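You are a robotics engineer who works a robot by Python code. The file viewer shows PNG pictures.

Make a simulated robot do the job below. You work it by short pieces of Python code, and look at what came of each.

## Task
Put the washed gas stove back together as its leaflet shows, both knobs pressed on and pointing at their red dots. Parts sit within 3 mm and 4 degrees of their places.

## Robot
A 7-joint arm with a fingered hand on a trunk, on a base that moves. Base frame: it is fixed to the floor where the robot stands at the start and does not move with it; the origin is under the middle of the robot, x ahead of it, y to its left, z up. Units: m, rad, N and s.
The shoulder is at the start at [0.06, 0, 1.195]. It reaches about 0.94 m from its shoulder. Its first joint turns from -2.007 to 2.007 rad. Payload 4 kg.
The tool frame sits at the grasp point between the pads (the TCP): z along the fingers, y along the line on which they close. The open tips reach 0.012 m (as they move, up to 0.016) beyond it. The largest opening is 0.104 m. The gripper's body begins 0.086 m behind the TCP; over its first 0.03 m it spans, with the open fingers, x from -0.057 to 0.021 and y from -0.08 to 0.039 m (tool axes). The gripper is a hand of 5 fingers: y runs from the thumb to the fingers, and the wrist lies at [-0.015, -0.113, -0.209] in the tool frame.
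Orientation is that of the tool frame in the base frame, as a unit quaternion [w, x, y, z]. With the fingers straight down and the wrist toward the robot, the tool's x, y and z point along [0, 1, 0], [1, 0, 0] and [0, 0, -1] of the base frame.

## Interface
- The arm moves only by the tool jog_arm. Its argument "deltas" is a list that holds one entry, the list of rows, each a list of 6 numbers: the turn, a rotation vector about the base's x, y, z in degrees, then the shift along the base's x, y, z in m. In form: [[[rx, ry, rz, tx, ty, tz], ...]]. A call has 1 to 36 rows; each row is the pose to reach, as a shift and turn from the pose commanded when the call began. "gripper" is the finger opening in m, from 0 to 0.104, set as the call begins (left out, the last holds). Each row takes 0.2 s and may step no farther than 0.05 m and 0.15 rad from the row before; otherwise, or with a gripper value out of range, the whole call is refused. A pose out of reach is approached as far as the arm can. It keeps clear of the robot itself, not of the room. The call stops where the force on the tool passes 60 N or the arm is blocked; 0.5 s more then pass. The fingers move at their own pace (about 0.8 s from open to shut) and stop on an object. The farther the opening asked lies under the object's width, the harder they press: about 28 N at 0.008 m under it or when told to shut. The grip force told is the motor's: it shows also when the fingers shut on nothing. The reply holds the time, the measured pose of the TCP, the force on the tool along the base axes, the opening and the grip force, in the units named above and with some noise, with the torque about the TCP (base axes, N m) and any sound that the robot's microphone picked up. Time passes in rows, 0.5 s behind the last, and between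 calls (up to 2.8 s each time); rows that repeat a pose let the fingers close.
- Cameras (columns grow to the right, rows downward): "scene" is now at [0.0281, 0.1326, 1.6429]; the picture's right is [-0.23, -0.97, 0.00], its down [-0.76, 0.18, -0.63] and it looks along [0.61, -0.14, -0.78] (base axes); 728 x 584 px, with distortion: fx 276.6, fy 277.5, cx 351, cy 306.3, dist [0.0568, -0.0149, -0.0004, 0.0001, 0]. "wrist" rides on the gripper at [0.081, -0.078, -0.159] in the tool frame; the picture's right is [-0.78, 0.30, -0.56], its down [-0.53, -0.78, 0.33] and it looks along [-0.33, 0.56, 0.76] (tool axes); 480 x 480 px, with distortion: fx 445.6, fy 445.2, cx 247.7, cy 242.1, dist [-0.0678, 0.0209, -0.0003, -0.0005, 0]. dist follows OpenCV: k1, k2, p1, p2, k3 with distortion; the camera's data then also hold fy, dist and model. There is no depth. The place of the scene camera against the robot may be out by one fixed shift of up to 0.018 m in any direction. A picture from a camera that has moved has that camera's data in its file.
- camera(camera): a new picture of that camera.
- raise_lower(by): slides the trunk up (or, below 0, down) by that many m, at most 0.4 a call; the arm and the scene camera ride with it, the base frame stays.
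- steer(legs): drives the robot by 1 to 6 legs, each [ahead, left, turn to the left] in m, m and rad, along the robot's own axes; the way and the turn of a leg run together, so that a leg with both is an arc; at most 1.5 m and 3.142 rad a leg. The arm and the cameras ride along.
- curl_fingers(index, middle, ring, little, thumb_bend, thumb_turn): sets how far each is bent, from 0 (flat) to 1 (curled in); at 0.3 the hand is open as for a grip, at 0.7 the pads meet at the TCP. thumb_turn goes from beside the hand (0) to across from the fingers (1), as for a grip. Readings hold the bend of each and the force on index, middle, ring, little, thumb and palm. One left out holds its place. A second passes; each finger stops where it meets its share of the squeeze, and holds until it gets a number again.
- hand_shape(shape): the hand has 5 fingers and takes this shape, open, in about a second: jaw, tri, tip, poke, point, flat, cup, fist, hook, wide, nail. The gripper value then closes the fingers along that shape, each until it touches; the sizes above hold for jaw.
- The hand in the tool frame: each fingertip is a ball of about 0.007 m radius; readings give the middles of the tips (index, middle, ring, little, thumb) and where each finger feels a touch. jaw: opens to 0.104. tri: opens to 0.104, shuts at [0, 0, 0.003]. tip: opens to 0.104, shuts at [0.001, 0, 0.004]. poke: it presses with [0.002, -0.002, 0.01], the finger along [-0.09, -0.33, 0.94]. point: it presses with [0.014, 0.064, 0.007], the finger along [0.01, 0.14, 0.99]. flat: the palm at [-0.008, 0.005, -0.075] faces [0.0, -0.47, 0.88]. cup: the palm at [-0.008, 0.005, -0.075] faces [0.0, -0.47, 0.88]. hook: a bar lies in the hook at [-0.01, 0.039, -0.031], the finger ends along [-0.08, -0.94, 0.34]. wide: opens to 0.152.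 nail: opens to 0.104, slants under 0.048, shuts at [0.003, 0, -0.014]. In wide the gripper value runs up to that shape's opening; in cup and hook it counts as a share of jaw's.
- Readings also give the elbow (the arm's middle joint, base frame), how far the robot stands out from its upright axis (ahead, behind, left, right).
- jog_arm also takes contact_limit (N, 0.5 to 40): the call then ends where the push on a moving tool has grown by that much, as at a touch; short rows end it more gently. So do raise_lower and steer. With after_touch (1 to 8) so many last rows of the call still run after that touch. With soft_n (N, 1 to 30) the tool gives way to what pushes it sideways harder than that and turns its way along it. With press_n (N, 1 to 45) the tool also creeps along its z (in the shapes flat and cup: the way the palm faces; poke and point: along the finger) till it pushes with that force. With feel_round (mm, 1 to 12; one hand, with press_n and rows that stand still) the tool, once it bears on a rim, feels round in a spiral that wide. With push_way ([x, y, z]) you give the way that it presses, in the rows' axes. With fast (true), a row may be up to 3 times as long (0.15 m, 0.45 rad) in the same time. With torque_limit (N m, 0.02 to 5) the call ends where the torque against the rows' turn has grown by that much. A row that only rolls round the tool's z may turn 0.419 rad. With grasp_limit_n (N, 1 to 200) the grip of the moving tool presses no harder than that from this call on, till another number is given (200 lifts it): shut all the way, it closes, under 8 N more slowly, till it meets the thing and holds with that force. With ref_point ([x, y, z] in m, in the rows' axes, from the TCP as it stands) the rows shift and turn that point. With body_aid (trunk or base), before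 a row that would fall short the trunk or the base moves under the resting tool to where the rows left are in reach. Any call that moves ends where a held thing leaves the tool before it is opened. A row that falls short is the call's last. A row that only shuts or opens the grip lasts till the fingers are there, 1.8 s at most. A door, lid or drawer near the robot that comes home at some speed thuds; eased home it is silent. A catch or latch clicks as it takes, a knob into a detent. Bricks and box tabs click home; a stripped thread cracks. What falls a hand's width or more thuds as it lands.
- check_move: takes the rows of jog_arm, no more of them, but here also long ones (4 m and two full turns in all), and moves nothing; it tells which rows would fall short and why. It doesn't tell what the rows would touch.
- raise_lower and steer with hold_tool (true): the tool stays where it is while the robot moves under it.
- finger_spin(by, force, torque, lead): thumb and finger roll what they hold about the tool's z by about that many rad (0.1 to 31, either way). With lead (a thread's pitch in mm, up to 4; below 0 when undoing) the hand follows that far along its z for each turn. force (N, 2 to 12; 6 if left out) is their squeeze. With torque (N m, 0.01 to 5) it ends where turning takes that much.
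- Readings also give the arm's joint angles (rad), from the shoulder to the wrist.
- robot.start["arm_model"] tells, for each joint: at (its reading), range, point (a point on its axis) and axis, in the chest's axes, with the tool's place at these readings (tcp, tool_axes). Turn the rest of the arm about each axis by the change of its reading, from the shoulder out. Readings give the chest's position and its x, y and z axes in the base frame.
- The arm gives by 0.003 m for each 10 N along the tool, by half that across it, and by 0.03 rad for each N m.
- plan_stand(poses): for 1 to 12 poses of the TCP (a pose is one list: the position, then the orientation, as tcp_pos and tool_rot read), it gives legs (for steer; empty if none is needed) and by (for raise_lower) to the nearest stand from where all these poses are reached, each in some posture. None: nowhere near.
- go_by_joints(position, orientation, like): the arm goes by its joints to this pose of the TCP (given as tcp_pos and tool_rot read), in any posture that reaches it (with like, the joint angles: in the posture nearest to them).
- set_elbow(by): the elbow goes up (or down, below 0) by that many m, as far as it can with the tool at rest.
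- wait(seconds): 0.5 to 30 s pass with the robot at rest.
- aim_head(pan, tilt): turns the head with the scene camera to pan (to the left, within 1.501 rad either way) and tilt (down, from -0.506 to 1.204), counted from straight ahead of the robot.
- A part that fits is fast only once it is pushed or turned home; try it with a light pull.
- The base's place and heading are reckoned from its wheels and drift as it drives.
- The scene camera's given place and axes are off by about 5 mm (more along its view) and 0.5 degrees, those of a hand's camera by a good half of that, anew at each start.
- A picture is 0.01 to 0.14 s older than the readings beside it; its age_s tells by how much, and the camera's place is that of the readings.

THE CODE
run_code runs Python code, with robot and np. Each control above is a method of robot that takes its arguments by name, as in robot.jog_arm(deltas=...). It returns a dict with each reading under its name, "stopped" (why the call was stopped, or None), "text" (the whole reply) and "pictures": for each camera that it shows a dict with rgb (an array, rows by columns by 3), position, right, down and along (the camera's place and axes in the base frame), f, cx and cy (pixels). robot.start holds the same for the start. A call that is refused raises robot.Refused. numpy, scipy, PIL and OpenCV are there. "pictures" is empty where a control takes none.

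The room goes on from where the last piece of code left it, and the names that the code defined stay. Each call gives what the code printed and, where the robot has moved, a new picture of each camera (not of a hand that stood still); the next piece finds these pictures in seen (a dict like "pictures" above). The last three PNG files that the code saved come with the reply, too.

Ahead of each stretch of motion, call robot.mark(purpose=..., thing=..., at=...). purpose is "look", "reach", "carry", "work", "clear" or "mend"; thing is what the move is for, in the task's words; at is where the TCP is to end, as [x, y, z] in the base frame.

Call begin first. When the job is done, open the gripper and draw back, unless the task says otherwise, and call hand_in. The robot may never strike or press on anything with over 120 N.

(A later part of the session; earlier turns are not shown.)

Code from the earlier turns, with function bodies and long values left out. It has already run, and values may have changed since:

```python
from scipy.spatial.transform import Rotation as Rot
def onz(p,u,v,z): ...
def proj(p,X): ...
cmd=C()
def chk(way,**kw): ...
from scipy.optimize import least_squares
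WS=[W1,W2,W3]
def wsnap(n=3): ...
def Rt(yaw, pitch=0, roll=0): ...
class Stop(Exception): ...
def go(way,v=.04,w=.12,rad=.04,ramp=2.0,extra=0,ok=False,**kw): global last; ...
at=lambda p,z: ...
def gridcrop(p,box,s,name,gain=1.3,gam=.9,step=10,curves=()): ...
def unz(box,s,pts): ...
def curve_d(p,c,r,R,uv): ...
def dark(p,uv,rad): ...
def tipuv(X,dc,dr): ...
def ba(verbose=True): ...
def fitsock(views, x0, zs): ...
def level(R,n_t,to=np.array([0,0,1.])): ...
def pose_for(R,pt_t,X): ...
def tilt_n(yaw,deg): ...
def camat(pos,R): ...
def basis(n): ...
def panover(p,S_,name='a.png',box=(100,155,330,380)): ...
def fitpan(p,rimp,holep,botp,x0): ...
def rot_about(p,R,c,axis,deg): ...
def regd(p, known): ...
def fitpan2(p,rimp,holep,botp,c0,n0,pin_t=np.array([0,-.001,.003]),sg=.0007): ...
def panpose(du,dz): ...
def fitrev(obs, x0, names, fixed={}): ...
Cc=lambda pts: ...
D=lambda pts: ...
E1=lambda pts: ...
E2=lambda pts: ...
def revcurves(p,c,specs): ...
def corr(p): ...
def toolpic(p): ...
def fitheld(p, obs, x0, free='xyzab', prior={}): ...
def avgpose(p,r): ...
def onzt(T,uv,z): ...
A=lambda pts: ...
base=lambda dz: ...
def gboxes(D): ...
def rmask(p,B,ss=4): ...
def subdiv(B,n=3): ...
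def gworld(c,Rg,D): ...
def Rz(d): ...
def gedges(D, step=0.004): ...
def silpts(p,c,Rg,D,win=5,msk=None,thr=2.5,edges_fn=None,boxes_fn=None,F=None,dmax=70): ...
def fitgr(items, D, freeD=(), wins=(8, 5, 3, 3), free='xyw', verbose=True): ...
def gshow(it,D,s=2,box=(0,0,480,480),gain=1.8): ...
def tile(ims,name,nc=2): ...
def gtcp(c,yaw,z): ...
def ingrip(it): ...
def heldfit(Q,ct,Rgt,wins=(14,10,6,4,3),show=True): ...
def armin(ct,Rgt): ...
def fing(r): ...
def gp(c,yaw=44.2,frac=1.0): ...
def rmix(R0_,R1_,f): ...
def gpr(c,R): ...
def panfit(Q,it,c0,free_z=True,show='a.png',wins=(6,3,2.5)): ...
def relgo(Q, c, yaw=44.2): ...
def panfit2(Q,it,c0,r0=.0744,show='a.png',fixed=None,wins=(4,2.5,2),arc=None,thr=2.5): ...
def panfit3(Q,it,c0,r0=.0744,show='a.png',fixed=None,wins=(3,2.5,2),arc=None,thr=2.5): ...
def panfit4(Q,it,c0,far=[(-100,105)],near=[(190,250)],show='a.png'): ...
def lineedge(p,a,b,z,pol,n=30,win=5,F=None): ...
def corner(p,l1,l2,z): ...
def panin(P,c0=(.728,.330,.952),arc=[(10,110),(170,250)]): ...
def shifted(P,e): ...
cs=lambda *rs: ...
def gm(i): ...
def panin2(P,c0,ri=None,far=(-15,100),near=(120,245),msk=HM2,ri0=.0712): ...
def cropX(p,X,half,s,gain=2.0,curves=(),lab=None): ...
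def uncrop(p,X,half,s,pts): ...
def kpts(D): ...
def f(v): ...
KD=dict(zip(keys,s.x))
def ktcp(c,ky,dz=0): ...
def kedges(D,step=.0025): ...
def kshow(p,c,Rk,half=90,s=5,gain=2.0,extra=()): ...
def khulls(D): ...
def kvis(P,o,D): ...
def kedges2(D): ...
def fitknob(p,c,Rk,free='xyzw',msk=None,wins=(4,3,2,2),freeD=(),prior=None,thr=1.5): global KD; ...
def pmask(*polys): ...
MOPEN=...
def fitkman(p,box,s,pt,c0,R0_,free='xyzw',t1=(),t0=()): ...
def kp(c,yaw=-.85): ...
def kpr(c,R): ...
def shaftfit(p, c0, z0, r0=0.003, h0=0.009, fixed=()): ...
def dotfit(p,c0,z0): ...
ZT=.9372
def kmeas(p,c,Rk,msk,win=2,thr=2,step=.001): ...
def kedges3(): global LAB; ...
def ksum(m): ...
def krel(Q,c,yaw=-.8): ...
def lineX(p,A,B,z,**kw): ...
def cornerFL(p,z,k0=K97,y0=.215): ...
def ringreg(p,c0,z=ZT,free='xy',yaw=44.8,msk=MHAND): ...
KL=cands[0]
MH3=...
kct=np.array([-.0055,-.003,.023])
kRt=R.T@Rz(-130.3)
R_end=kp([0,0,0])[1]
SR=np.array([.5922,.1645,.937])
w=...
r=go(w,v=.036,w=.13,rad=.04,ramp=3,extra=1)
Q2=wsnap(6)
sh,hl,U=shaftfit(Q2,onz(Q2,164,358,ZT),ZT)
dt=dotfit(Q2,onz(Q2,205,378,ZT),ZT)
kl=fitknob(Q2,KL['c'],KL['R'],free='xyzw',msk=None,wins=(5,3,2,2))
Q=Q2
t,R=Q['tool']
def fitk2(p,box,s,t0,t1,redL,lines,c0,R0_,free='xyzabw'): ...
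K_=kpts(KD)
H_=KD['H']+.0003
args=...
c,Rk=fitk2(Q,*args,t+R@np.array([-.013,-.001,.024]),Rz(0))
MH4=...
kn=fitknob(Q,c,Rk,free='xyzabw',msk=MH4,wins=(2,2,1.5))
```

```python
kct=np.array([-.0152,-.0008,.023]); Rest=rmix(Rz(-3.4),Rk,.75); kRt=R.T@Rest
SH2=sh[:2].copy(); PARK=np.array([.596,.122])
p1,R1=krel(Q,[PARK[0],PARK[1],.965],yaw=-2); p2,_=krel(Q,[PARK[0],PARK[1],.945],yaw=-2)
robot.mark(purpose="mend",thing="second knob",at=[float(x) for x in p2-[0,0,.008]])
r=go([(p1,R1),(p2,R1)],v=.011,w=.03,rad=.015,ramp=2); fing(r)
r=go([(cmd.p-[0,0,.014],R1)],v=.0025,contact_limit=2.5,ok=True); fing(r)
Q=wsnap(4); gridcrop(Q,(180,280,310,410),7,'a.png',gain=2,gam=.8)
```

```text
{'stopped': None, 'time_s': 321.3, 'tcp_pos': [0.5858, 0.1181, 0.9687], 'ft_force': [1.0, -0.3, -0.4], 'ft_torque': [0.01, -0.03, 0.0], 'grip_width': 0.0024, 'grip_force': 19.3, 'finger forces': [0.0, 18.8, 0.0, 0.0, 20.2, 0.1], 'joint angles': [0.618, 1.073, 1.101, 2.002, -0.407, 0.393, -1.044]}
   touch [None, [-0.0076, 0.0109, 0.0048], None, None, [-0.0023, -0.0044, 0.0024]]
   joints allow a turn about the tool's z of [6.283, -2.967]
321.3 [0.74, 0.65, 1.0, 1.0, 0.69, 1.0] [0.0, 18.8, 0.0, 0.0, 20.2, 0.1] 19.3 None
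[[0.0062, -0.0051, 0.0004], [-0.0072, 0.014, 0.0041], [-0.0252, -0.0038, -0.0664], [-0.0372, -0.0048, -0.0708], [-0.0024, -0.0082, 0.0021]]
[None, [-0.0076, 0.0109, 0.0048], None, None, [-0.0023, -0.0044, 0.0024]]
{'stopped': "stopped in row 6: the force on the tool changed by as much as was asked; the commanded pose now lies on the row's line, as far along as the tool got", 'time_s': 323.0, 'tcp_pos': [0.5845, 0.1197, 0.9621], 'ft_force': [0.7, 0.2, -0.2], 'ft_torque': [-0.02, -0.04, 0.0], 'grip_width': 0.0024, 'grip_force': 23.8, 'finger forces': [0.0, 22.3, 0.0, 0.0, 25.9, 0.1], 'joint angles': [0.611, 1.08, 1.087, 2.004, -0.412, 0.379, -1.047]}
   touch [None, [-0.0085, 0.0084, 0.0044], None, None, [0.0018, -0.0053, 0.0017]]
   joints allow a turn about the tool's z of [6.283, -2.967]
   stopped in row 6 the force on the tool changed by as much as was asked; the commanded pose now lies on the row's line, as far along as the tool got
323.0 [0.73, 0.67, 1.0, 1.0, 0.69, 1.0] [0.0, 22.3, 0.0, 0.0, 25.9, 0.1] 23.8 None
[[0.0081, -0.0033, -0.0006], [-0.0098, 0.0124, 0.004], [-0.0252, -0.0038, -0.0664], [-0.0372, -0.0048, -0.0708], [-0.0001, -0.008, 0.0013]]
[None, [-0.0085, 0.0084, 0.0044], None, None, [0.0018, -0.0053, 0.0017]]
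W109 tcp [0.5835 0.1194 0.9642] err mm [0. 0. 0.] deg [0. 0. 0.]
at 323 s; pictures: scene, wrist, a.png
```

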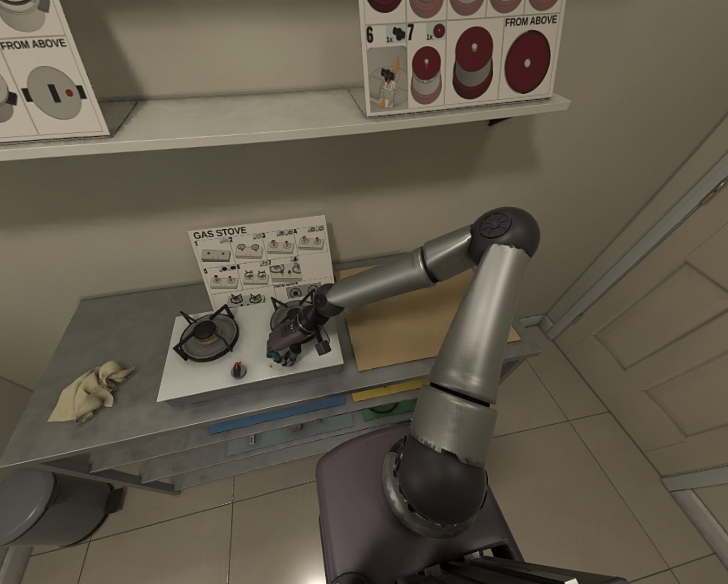

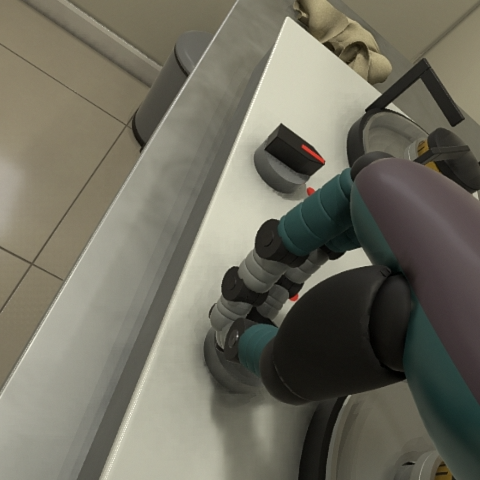

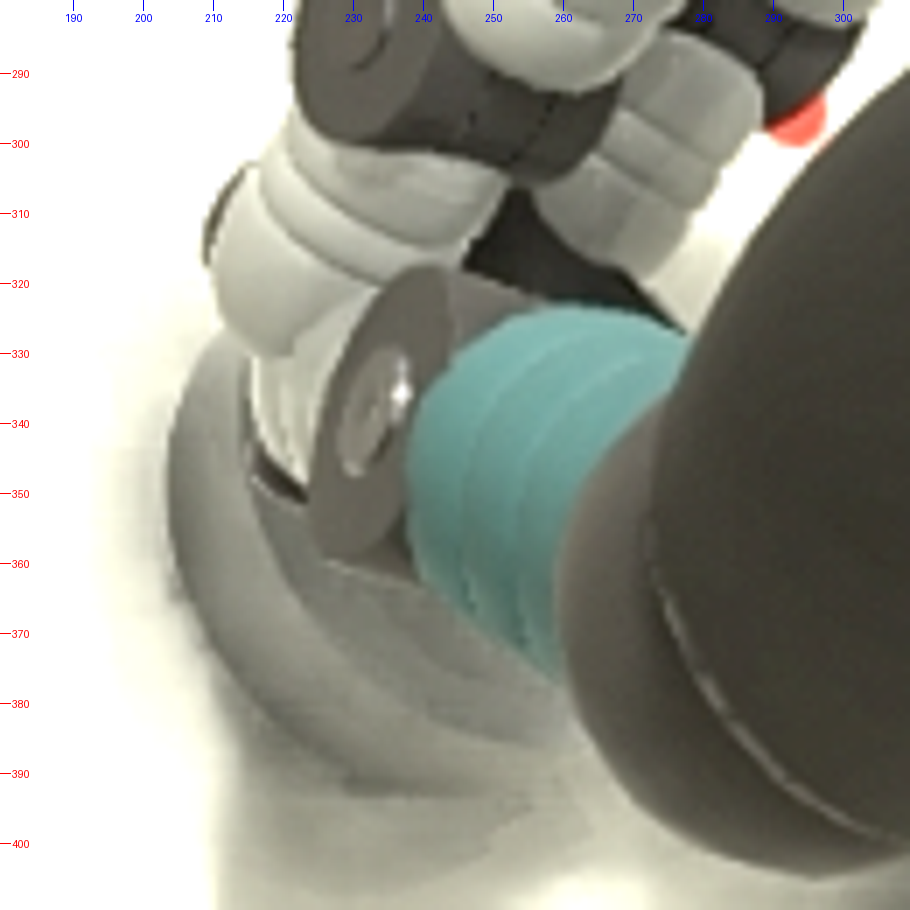

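```python
t,R=Q['tool']; U_=lambda a:np.array(unz((180,280,310,410),7,a))
t0=U_([(222,332),(185,390),(168,470),(175,560),(210,650),(265,725),(335,778),(420,797)]); t1=U_([(245,430),(258,520),(300,600),(370,680),(450,728),(530,748)])
for free in ('xyz','xyzab'):
    def un(v):
        x=dict(zip(free,v)); g=lambda k:x.get(k,0); return np.array([.598,.118,.938])+[g('x'),g('y'),g('z')],Rot.from_rotvec(np.array([g('a'),g('b'),0])*50).as_matrix()
    f=lambda v:np.r_[curve_d(Q,un(v)[0]+un(v)[1][:,2]*KD['h'],KD['R1'],un(v)[1],t1),curve_d(Q,un(v)[0],KD['R0'],un(v)[1],t0)]
    s_=least_squares(f,np.zeros(len(free)),x_scale=1e-3); c,Rk=un(s_.x); print(s_.fun.std().round(2),c,Rot.from_matrix(Rk).as_euler('xyz',degrees=True).round(1),R.T@(c-t))
kl=fitknob(Q,KL['c'],KL['R'],free='xyzw',msk=None,wins=(5,3,2,2))
```

```text
0.9 [0.6    0.118  0.9347] [0. 0. 0.] [-0.018  -0.0039  0.0284]
0.32 [0.599  0.1155 0.9385] [-4.2 -4.1  0.1] [-0.0168 -0.0061  0.0243]
knob 150 mad 0.24 [0.592  0.2455 0.9419] [0.   0.   0.24]
 in tool [-0.0057  0.1233  0.0351] [173.92   2.71 177.69]
at 323 s; pictures: none, as the robot has not moved
```

```python
r=robot.jog_arm(deltas=[[[0]*6]],gripper=0.035); fing(r)
Q=wsnap(5); t,R=Q['tool']
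gridcrop(Q,(180,280,310,410),7,'a.png',gain=2,gam=.8)
```

```text
324.7 [0.56, 0.56, 0.95, 0.96, 0.57, 1.0] [0.0, 0.1, 0.1, 0.0, 0.1, 0.0] 0.0 [0.16, -0.15, 0.29]
[[0.0093, 0.0248, 0.0042], [-0.0075, 0.0259, 0.0038], [-0.0252, -0.0077, -0.056], [-0.0362, -0.0079, -0.0619], [0.0, -0.0248, 0.0036]]
None
W110 tcp [0.5833 0.1184 0.9627] err mm [-0.2 -1.1 -1.5] deg [-0.16  0.04  0.06]
at 325 s; pictures: scene, wrist, a.png
```

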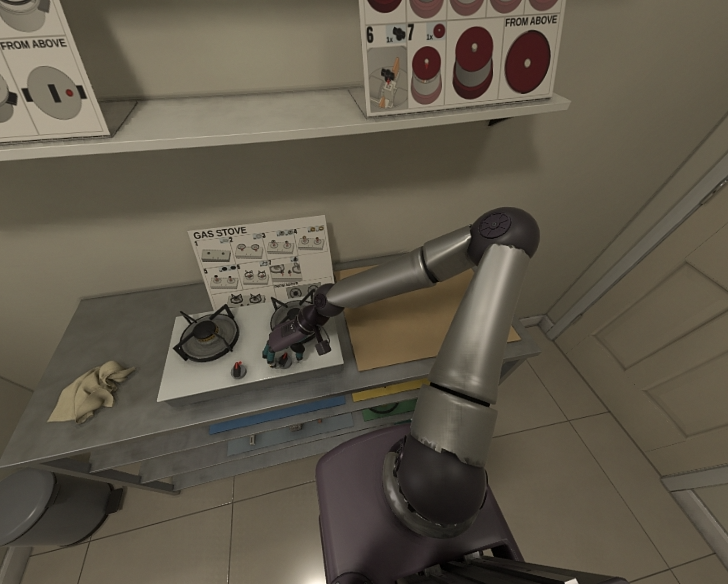

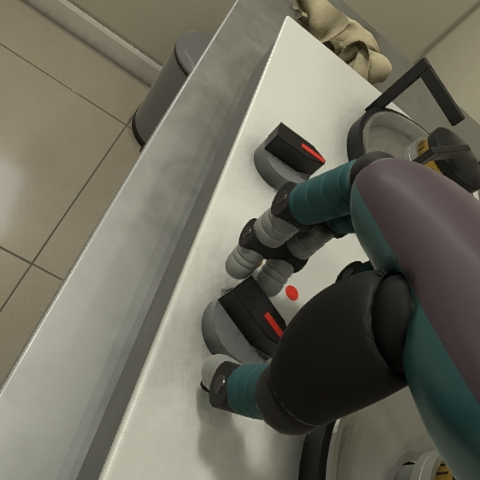

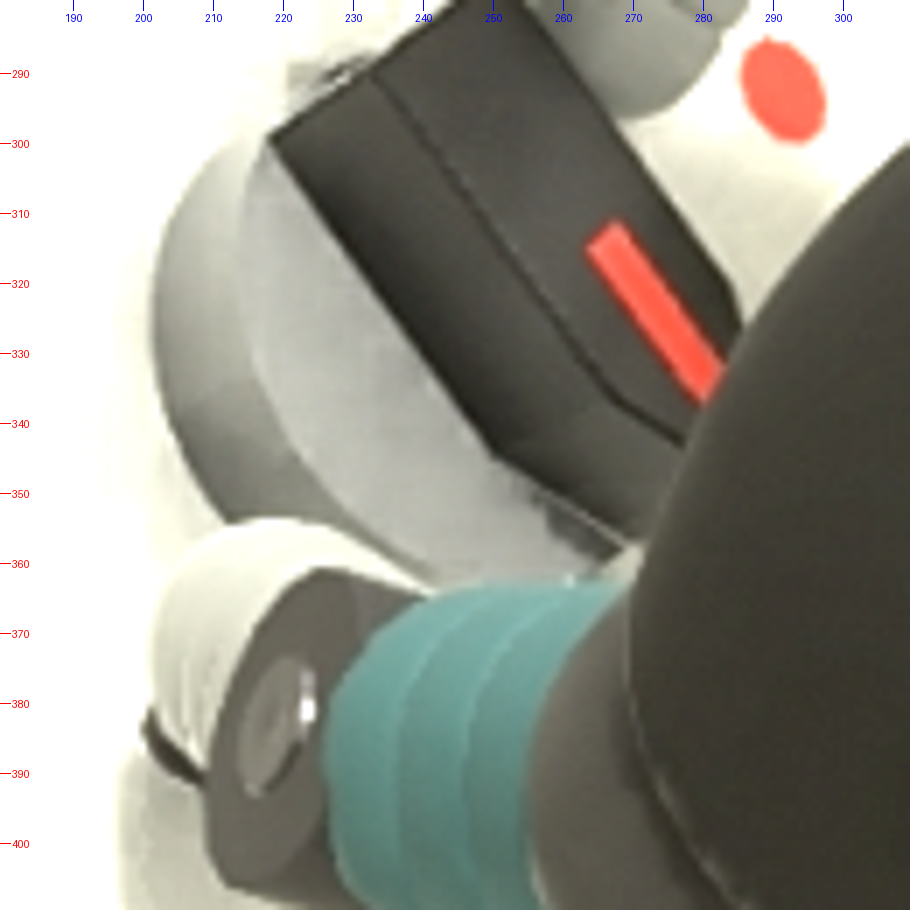

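```python
c,Rk=fitkman(Q,(180,280,310,410),7,dict(tRR=(372,77),bRR=(270,138),bSR=(497,455),tSR=(615,400),tSL=(732,285),redL=(617,219),redR=(585,249)),np.array([.594,.124,.9375]),Rz(-30),'xyzw',
   [(240,230),(255,350),(300,455),(380,555)],[(200,165),(160,250),(153,330),(175,430),(225,518)])
MOP2=pmask([(198,372),(201,358),(218,351),(236,356),(243,361),(266,360),(272,340),(288,320),(310,300),(310,430),(205,415),(198,392)],[(220,250),(300,200),(300,280),(280,298),(268,298),(256,280),(236,282),(222,272)])
kn=fitknob(Q,c,Rk,free='xyzw',msk=MOP2,wins=(3,2,2))
kf=fitknob(Q,c,Rk,free='xyzabw',msk=MOP2,wins=(3,2,2))
dt=dotfit(Q,onz(Q,291,292,kn['c'][2]),kn['c'][2])
kshow(Q,kn['c'],kn['R'],60,7,2.0,extra=[kn['U']]).save('a.png')
```

```text
rms 0.77
knob 97 mad 0.22 [0.592  0.1235 0.9409] [  0.     0.   -30.51]
 in tool [-0.0096  0.0032  0.0217] [ 176.32    5.39 -151.54]
knob 97 mad 0.24 [0.5921 0.1233 0.9409] [ -0.36  -0.8  -31.14]
 in tool [-0.0098  0.003   0.0217] [ 176.02    6.23 -150.96]
{'x': 0.6194, 'y': 0.161, 'r': 0.0044, 'z': 0.9409} rms 0.06
{'x': 0.6194, 'y': 0.161, 'r': 0.0044, 'z': 0.9409} rms 0.06
{'x': 0.6194, 'y': 0.161, 'r': 0.0044, 'z': 0.9409} rms 0.06
at 325 s; pictures: a.png
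```

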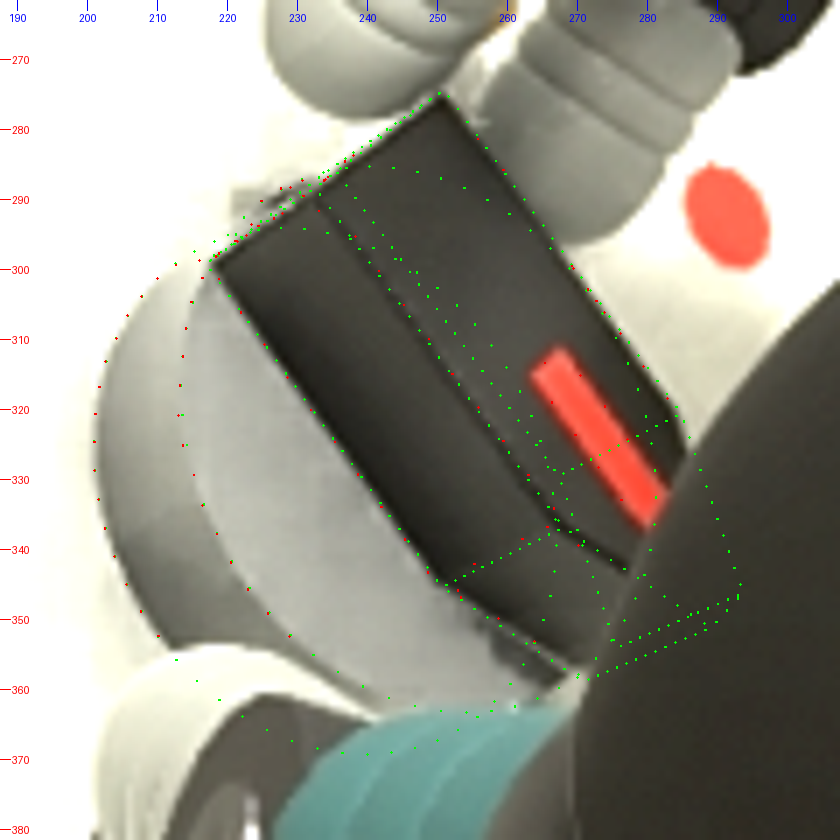

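```python
KD={k:v*1.019 for k,v in KD.items()}; KD0=dict(KD)
kn=fitknob(Q,Q['position']+(kn['c']-Q['position'])*1.019,kn['R'],free='xyzw',msk=MOP2,wins=(3,2,2))
ky=Rot.from_matrix(kn['R']).as_euler('xyz',degrees=True)[2]; t,R=Q['tool']
R1=Rt(ky+90); p1=kn['c']-R1@np.array([-.004,-.0015,.0242])
tgt=(cmd.p+(p1-t),R1@R.T@cmd.R); print(tgt[0]-cmd.p)
robot.mark(purpose="mend",thing="second knob",at=[float(x) for x in tgt[0]])
r=go([tgt],v=.004,w=.07,contact_limit=3,ok=True); fing(r)
Q=wsnap(4); kn=fitknob(Q,kn['c'],kn['R'],msk=MOPEN,wins=(8,6,4,3,2))
kshow(Q,kn['c'],kn['R'],60,7,2.0,extra=[kn['U']]).save('a.png')
```

```text
knob 99 mad 0.23 [0.5936 0.1253 0.9377] [  0.     0.   -30.52]
 in tool [-0.0113  0.0047  0.025 ] [ 176.32    5.39 -151.53]
[ 0.0076  0.0103 -0.0008]
{'stopped': None, 'time_s': 327.4, 'tcp_pos': [0.5921, 0.1301, 0.9599], 'ft_force': [0.6, -0.4, -0.7], 'ft_torque': [0.0, 0.01, -0.01], 'grip_width': 0.0349, 'grip_force': 0.0, 'finger forces': [0.0, 0.0, 0.1, 0.1, 0.0, 0.0], 'joint angles': [0.209, 0.703, 0.7, 2.145, -0.157, -0.072, -0.62]}
   joints allow a turn about the tool's z of [6.283, -3.491]
327.4 [0.56, 0.57, 0.95, 0.96, 0.57, 1.0] [0.0, 0.0, 0.1, 0.1, 0.0, 0.0] 0.0 None
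[[0.0093, 0.0248, 0.0042], [-0.0075, 0.0246, 0.0034], [-0.0254, -0.0079, -0.0549], [-0.0362, -0.0079, -0.0619], [0.0, -0.0248, 0.0036]]
None
W111 tcp [0.5916 0.1309 0.9598] err mm [ 0.5  1.2 -3.6] deg [0.04 0.18 0.12]
knob 126 mad 0.34 [0.5948 0.127  0.9356] [  0.     0.   -31.15]
 in tool [-0.0048 -0.0018  0.0242] [ 179.89    0.13 -179.3 ]
at 327 s; pictures: scene, wrist, a.png
```

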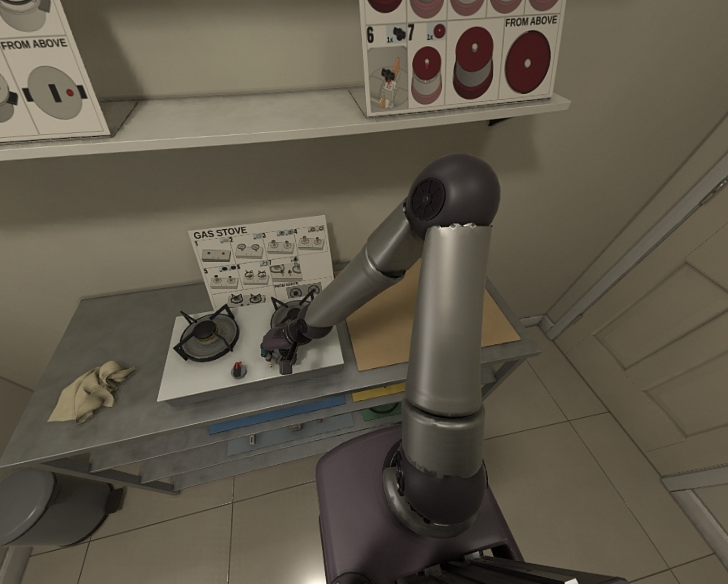

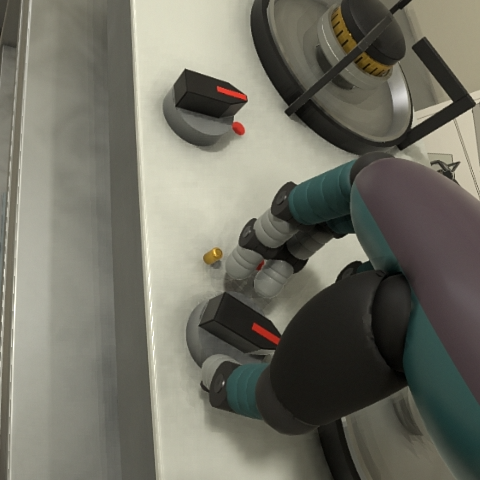

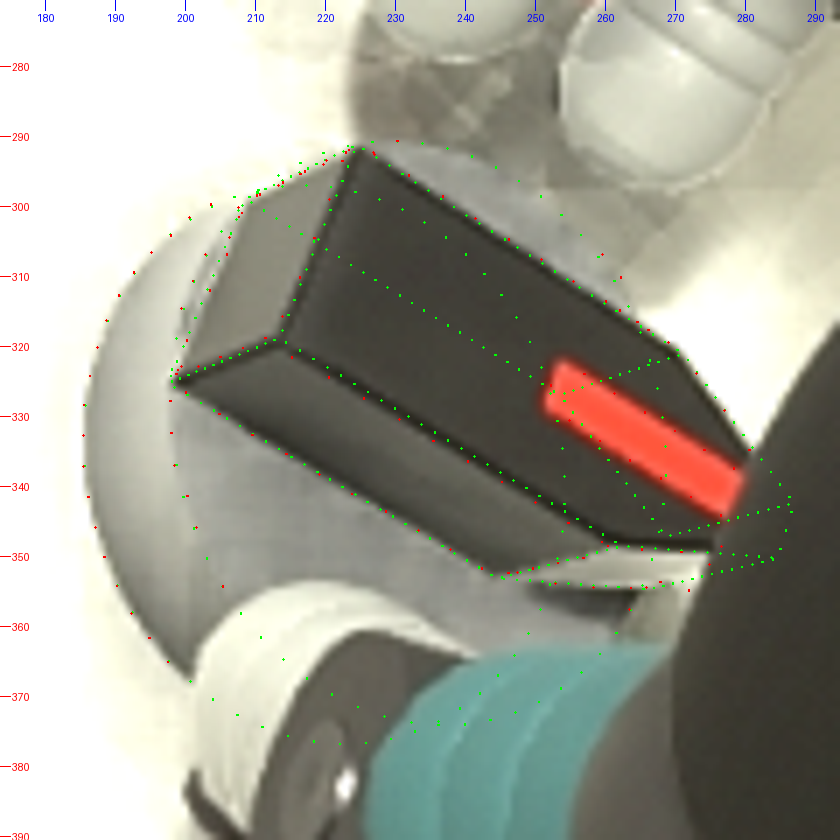

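```python
t,R=Q['tool']
r=go([(cmd.p+R@np.array([-.0012,0,0]),cmd.R)],v=.002,ramp=1)
r=robot.jog_arm(deltas=[[[0]*6]],gripper=0.0,grasp_limit_n=12); fing(r); print(r['grip_width'])
Q=wsnap(5); t,R=Q['tool']
gridcrop(Q,(175,270,295,390),7,'a.png',gain=2,gam=.8)
MH5=pmask([(213,288),(228,258),(300,230),(300,300),(276,318),(266,324),(254,318),(246,308),(240,306),(231,305),(225,294),(214,297)],[(206,348),(211,333),(224,326),(240,326),(252,335),(270,336),(279,337),(282,326),(296,305),(300,420),(232,382),(216,374),(207,362)])
cands=[fitknob(Q,kn['c'],Rz(-31+a_),free='xyzw',msk=MH5,wins=(6,4,3,2,2),prior=(kn['c'][2],.0007)) for a_ in (-5,0,5)]
tile([kshow(Q,c_['c'],c_['R'],55,6,2.0,extra=[c_['U']]) for c_ in cands],'b.png',3)
```

```text
{'stopped': None, 'time_s': 327.8, 'tcp_pos': [0.592, 0.13, 0.9599], 'ft_force': [-0.5, 0.7, -0.6], 'ft_torque': [0.01, 0.02, 0.0], 'grip_width': 0.0349, 'grip_force': 0.1, 'finger forces': [0.0, 0.1, 0.0, 0.0, 0.0, 0.0], 'joint angles': [0.208, 0.702, 0.698, 2.147, -0.157, -0.073, -0.62]}
   joints allow a turn about the tool's z of [6.283, -3.491]
329.5 [0.68, 0.68, 0.98, 0.99, 0.65, 1.0] [7.1, 4.9, 0.1, 0.0, 11.9, 0.0] 12.2 [0.04, 0.18, 0.46]
[[0.0094, 0.0089, 0.0042], [-0.0085, 0.01, 0.0037], [-0.0253, -0.0074, -0.0589], [-0.0358, -0.0083, -0.0647], [-0.0017, -0.0138, 0.0031]]
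[[0.0087, 0.0052, 0.0039], [-0.0087, 0.0058, 0.0044], None, None, [-0.0003, -0.0094, 0.0033]]
0.0082
W112 tcp [0.5914 0.1309 0.9601] err mm [-0.7  1.9 -3.3] deg [0.03 0.16 0.12]
knob 71 mad 0.31 [0.595  0.1266 0.9356] [  0.     0.   -27.67]
 in tool [-0.0054 -0.002   0.0245] [179.88   0.11 177.22]
knob 71 mad 0.31 [0.595  0.1266 0.9356] [  0.     0.   -27.67]
 in tool [-0.0054 -0.002   0.0245] [179.88   0.11 177.22]
knob 71 mad 0.31 [0.595  0.1266 0.9356] [  0.     0.   -27.67]
 in tool [-0.0054 -0.002   0.0245] [179.88   0.11 177.22]
at 330 s; pictures: scene, wrist, a.png, b.png
```

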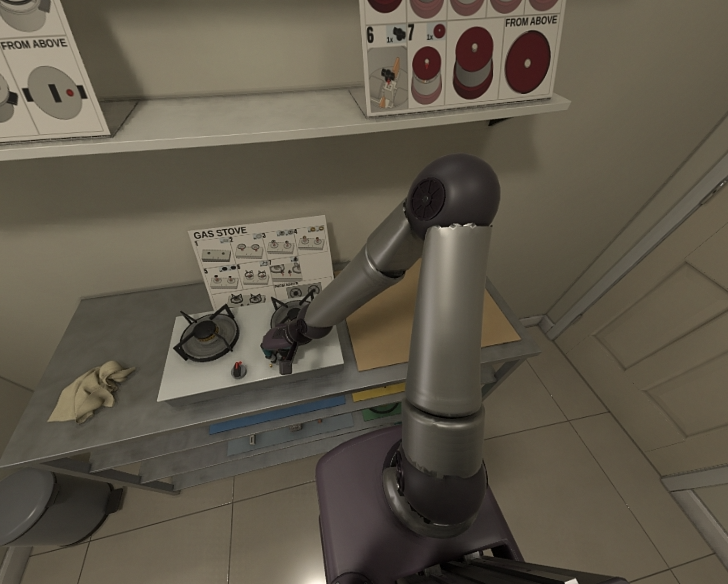

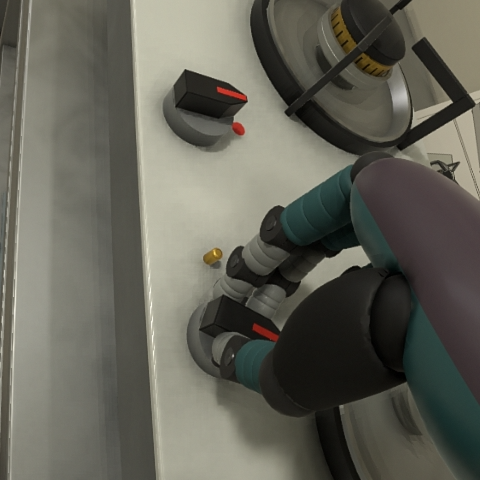

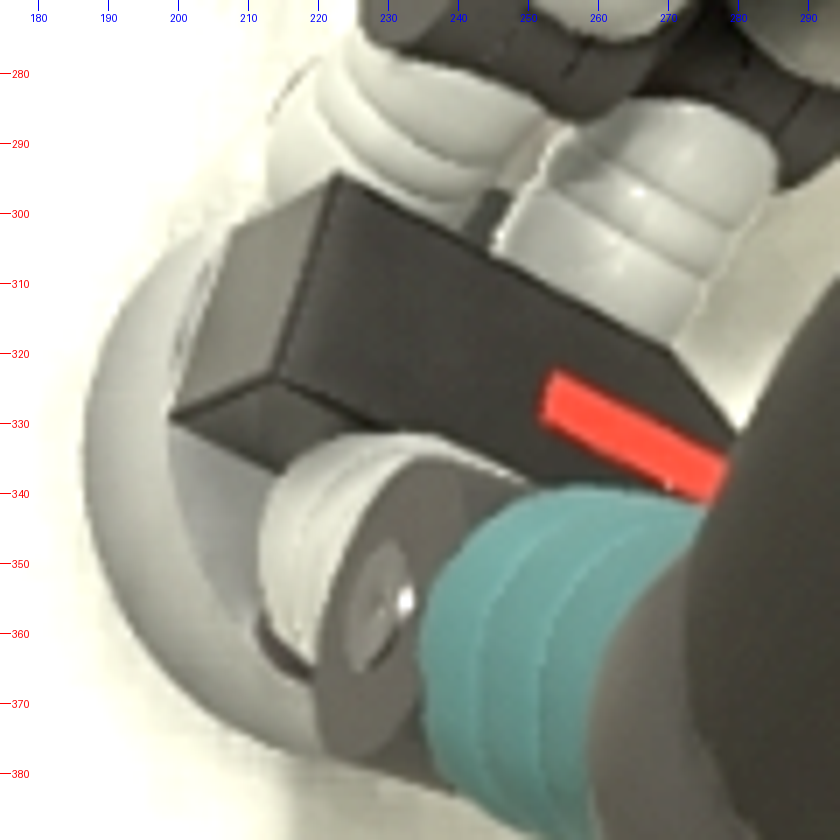

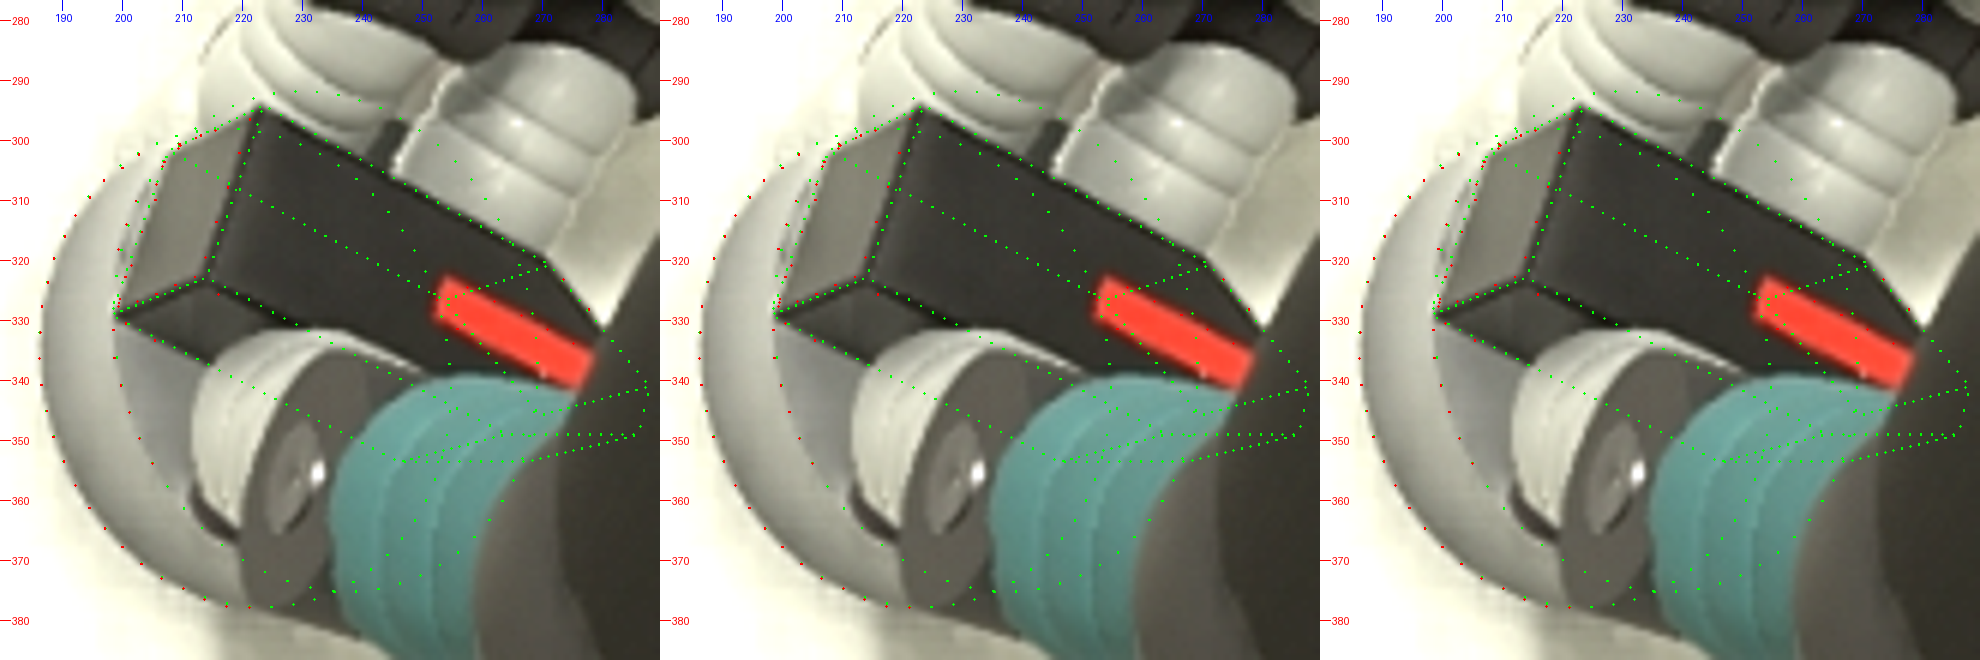

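```python
kn=cands[1]; kct,kRt=kn['ct'],kn['Rt']; zt=kn['c'][2]
sh,hl,U=shaftfit(Q,onz(Q,209,259,zt),zt)
kl=fitknob(Q,[.5935,.2505,zt],Rz(-.8),free='xyzw',msk=None,wins=(7,5,3,2,2))
klz=fitknob(Q,at(kl['c'],zt),kl['R'],free='xyw',msk=None,wins=(5,3,2,2))
print('left knob - shaft',klz['c'][:2]-sh[:2])
# same offset in the earlier picture W108
k8=fitknob(WS[107],[.5925,.2502,ZT],Rz(-.8),free='xyzw',msk=None,wins=(5,3,2,2)); s8,_,_=shaftfit(WS[107],SH2,k8['c'][2]); print('W108',k8['c'][:2]-s8[:2])
DK=klz['c'][:2]-sh[:2]
pa,Ra=krel(Q,at(kn['c'],zt+.0135),yaw=-26); pb,Rb=krel(Q,[sh[0],sh[1],zt+.0135])
robot.mark(purpose="carry",thing="second knob",at=[float(x) for x in pb-[0,0,.013]])
r=go([(pa,Ra),(pb,Rb)],v=.008,w=.07,rad=.006,extra=1); fing(r)
Q=wsnap(6); t,R=Q['tool']
kn=fitknob(Q,t+R@kct,R@kRt,free='xyzabw',msk=MH5,wins=(4,3,2,2))
kl=fitknob(Q,kl['c'],kl['R'],free='xyzw',msk=None,wins=(7,5,3,2,2))
print('knob-shaft',kn['c']-(kl['c']-[DK[0],DK[1],0]))
tile([kshow(Q,kn['c'],kn['R'],55,7,2.0,extra=[kn['U']]),kshow(Q,kl['c'],kl['R'],55,7,1.6,extra=[kl['U']])],'a.png')
```

```text
shaft [0.5925 0.1659 0.003  0.0087] rms 0.15
knob 154 mad 0.3 [0.5936 0.2504 0.9359] [ 0.    0.   -0.35]
 in tool [0.0586 0.104  0.0245] [179.84   0.05 149.9 ]
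knob 154 mad 0.33 [0.5937 0.2506 0.9356] [ 0.    0.   -0.38]
 in tool [0.0586 0.1043 0.0248] [179.84   0.05 149.93]
left knob - shaft [0.0012 0.0847]
knob 161 mad 0.22 [0.5926 0.2502 0.9369] [ 0.    0.   -0.58]
 in tool [-0.0004  0.0797  0.0889] [179.27  -0.44 177.13]
shaft [0.5914 0.1658 0.003  0.0081] rms 0.16
W108 [0.0012 0.0844]
{'stopped': None, 'time_s': 332.1, 'tcp_pos': [0.5886, 0.1669, 0.9738], 'ft_force': [-0.4, -0.4, 0.0], 'ft_torque': [0.02, 0.0, 0.03], 'grip_width': 0.0081, 'grip_force': 12.4, 'finger forces': [7.1, 4.3, 0.0, 0.0, 11.6, 0.0], 'joint angles': [0.346, 0.902, 0.969, 1.963, -0.351, 0.298, -0.885]}
   touch [[0.0077, 0.0054, 0.0035], [-0.0085, 0.0051, 0.0023], None, None, [0.0, -0.0086, 0.0031]]
   joints allow a turn about the tool's z of [1.222, -2.967]
332.1 [0.67, 0.68, 1.0, 1.0, 0.65, 1.0] [7.1, 4.3, 0.0, 0.0, 11.6, 0.0] 12.4 None
[[0.0081, 0.0095, 0.0039], [-0.0085, 0.01, 0.0037], [-0.0249, -0.004, -0.0651], [-0.0373, -0.0061, -0.0699], [0.0006, -0.0143, 0.003]]
[[0.0077, 0.0054, 0.0035], [-0.0085, 0.0051, 0.0023], None, None, [0.0, -0.0086, 0.0031]]
W113 tcp [0.587  0.1685 0.9752] err mm [-1.   2.2 -1.7] deg [ 0.06  0.12 -0.19]
knob 73 mad 0.19 [0.5936 0.1658 0.9491] [-2.54 -3.22 -3.09]
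 in tool [-0.0068 -0.0023  0.0261] [177.24   3.3  179.19]
knob 129 mad 0.2 [0.5928 0.2502 0.9384] [ 0.    0.   -0.38]
 in tool [-0.0003  0.0818  0.0371] [179.78   0.07 176.49]
knob-shaft [0.002  0.0004 0.0107]
at 332 s; pictures: scene, wrist, a.png
```

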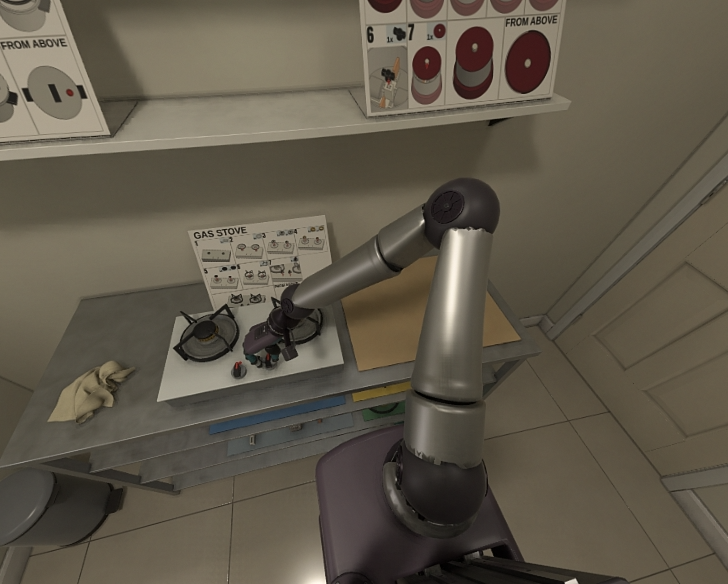

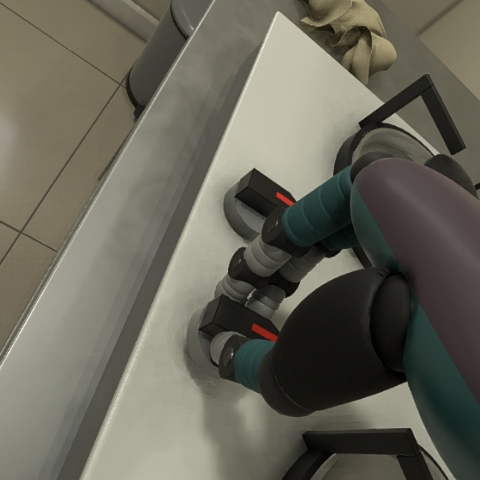

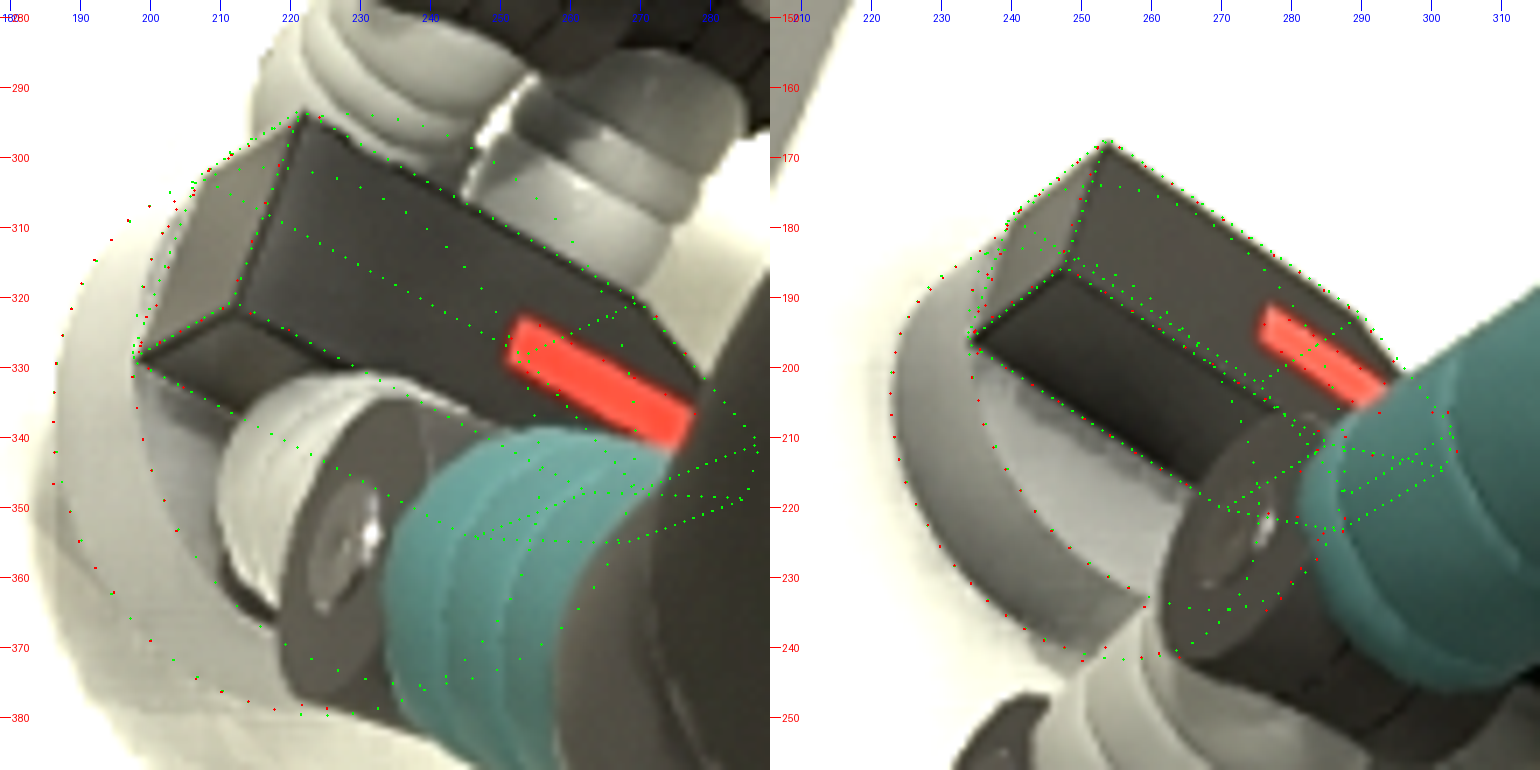

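```python
t,R=Q['tool']; shp=kl['c']-[DK[0],DK[1],0]
e_=Rot.from_matrix(kn['R']).as_euler('xyz',degrees=True); Rk=Rot.from_euler('xyz',[e_[0]*.8,e_[1]*.8,e_[2]],degrees=True).as_matrix()
kct=kn['ct']+np.array([.0004,-.0003,-.0006]); kRt=R.T@Rk
p1,R1=krel(Q,shp+[0,0,.0115]); print(p1-cmd.p)
robot.mark(purpose="work",thing="second knob",at=[float(x) for x in p1-[0,0,.0115]])
r=go([(p1,R1)],v=.002,w=.025,extra=1)
Q=wsnap(6); t,R=Q['tool']
kn=fitknob(Q,t+R@kct,R@kRt,free='xyzabw',msk=MH5,wins=(4,3,2,2),prior=((t+R@kct)[2],.0007))
MF=pmask([(225,262),(232,245),(258,232),(262,212),(275,203),(300,196),(350,160),(360,300),(230,300)])
kl=fitknob(Q,kl['c'],kl['R'],free='xyzw',msk=MF,wins=(7,5,3,2,2))
err=kn['c']-(kl['c']-[DK[0],DK[1],0]); print('knob-shaft',err)
tile([kshow(Q,kn['c'],kn['R'],55,7,2.0,extra=[kn['U']]),kshow(Q,kl['c'],kl['R'],55,7,1.6,extra=[kl['U']])],'a.png')
```

```text
[-0.0006 -0.0013  0.0005]
{'stopped': None, 'time_s': 333.4, 'tcp_pos': [0.5867, 0.166, 0.9759], 'ft_force': [-0.5, -0.3, -0.4], 'ft_torque': [-0.02, 0.02, -0.02], 'grip_width': 0.0082, 'grip_force': 11.4, 'finger forces': [7.5, 4.2, 0.0, 0.0, 12.1, 0.0], 'joint angles': [0.401, 0.976, 1.028, 1.932, -0.347, 0.379, -0.948]}
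   touch [[0.0085, 0.0045, 0.0038], [-0.008, 0.0049, 0.0029], None, None, [-0.0002, -0.0096, 0.0031]]
   joints allow a turn about the tool's z of [1.396, -2.967]
W114 tcp [0.5861 0.167  0.9771] err mm [-1.4  2.1 -0.3] deg [-0.15  0.19  0.08]
knob 73 mad 0.17 [0.5914 0.1655 0.9512] [-0.14 -0.69 -0.56]
 in tool [-0.0066 -0.0024  0.0255] [177.81   3.41 179.19]
knob 77 mad 0.13 [0.5932 0.2509 0.9377] [ 0.    0.   -1.12]
 in tool [-0.0072  0.0826  0.042 ] [177.97   2.74 179.78]
knob-shaft [-0.0005 -0.0007  0.0135]
at 333 s; pictures: scene, wrist, a.png
```

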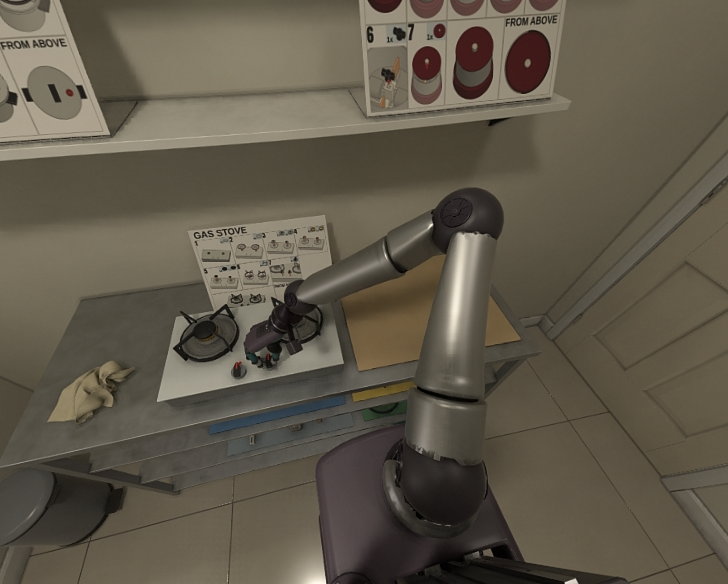

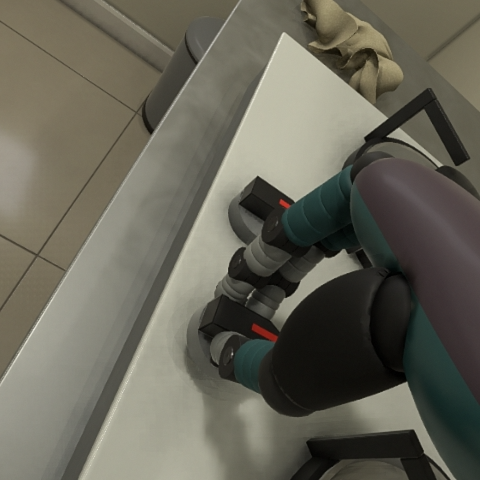

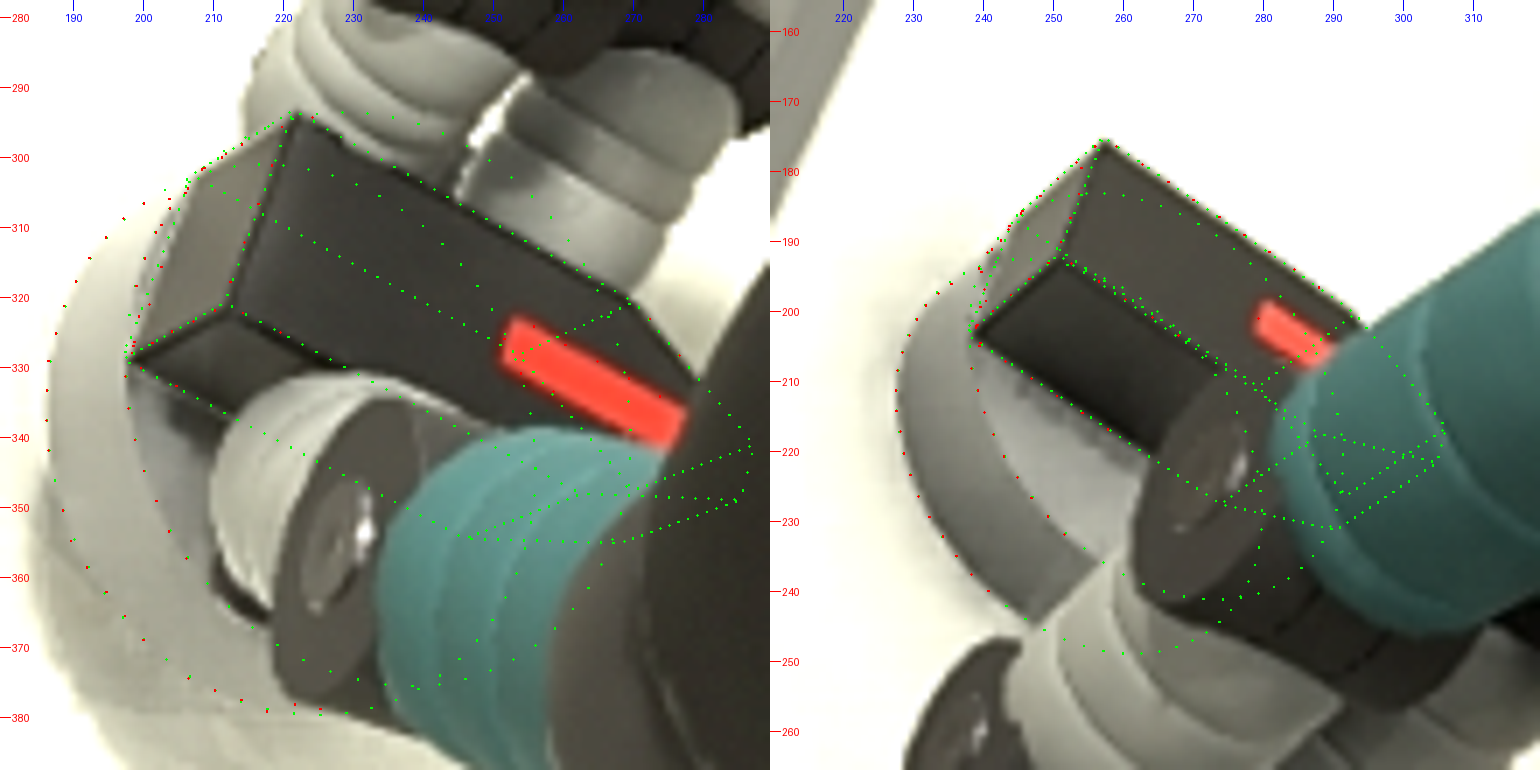

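```python
kct,kRt=kn['ct'],kn['Rt']; p0=cmd.p.copy()
r=go([(p0+[.0004,.0005,-.002],cmd.R),(p0+[.0004,.0005,-.0145],cmd.R)],v=.002,rad=.001,contact_limit=3,ok=True); fing(r); print(r.get('heard'))
def kcheck(show=True):
    global Q,kn,kl
    Q=wsnap(6); t,R=Q['tool']
    kn=fitknob(Q,t+R@kn['ct'],R@kn['Rt'],free='xyzabw',msk=MH5,wins=(6,4,3,2,2))
    kl=fitknob(Q,kl['c'],kl['R'],free='xyzw',msk=MF,wins=(7,5,3,2,2))
    err=kn['c']-(kl['c']-[DK[0],DK[1],0]); print('knob-shaft',err)
    if show: tile([kshow(Q,kn['c'],kn['R'],55,7,2.0,extra=[kn['U']]),kshow(Q,kl['c'],kl['R'],55,7,1.6,extra=[kl['U']])],'a.png')
    return err
err=kcheck()
```

```text
{'stopped': "stopped in row 8: the force on the tool changed by as much as was asked; the commanded pose now lies on the row's line, as far along as the tool got", 'time_s': 335.5, 'tcp_pos': [0.5874, 0.1665, 0.9679], 'ft_force': [0.2, 0.3, -0.6], 'ft_torque': [0.03, 0.02, -0.02], 'grip_width': 0.0082, 'grip_force': 12.2, 'finger forces': [8.1, 4.7, 0.0, 0.0, 11.8, 0.0], 'joint angles': [0.391, 0.993, 1.011, 1.927, -0.356, 0.365, -0.953]}
   touch [[0.0085, 0.0043, 0.0043], [-0.0079, 0.0042, 0.0034], None, None, [-0.001, -0.0085, 0.0022]]
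   joints allow a turn about the tool's z of [1.396, -2.967]
   stopped in row 8 the force on the tool changed by as much as was asked; the commanded pose now lies on the row's line, as far along as the tool got
335.5 [0.68, 0.68, 1.0, 1.0, 0.65, 1.0] [8.1, 4.7, 0.0, 0.0, 11.8, 0.0] 12.2 None
[[0.0081, 0.0095, 0.0039], [-0.0077, 0.0093, 0.0024], [-0.0249, -0.004, -0.0651], [-0.0373, -0.0061, -0.0699], [0.0006, -0.0143, 0.003]]
[[0.0085, 0.0043, 0.0043], [-0.0079, 0.0042, 0.0034], None, None, [-0.001, -0.0085, 0.0022]]
None
W115 tcp [0.5876 0.1671 0.9675] err mm [-0.  0. -0.] deg [-0.  0.  0.]
knob 74 mad 0.21 [0.5928 0.1655 0.9421] [ 0.52 -0.37  0.2 ]
 in tool [-0.0065 -0.0024  0.0251] [178.41   3.13 178.33]
knob 80 mad 0.16 [0.5941 0.2504 0.937 ] [ 0.    0.   -1.08]
 in tool [-0.006   0.0823  0.0332] [177.96   2.8  179.62]
knob-shaft [-0.0001 -0.0002  0.0051]
at 335 s; pictures: scene, wrist, a.png
```

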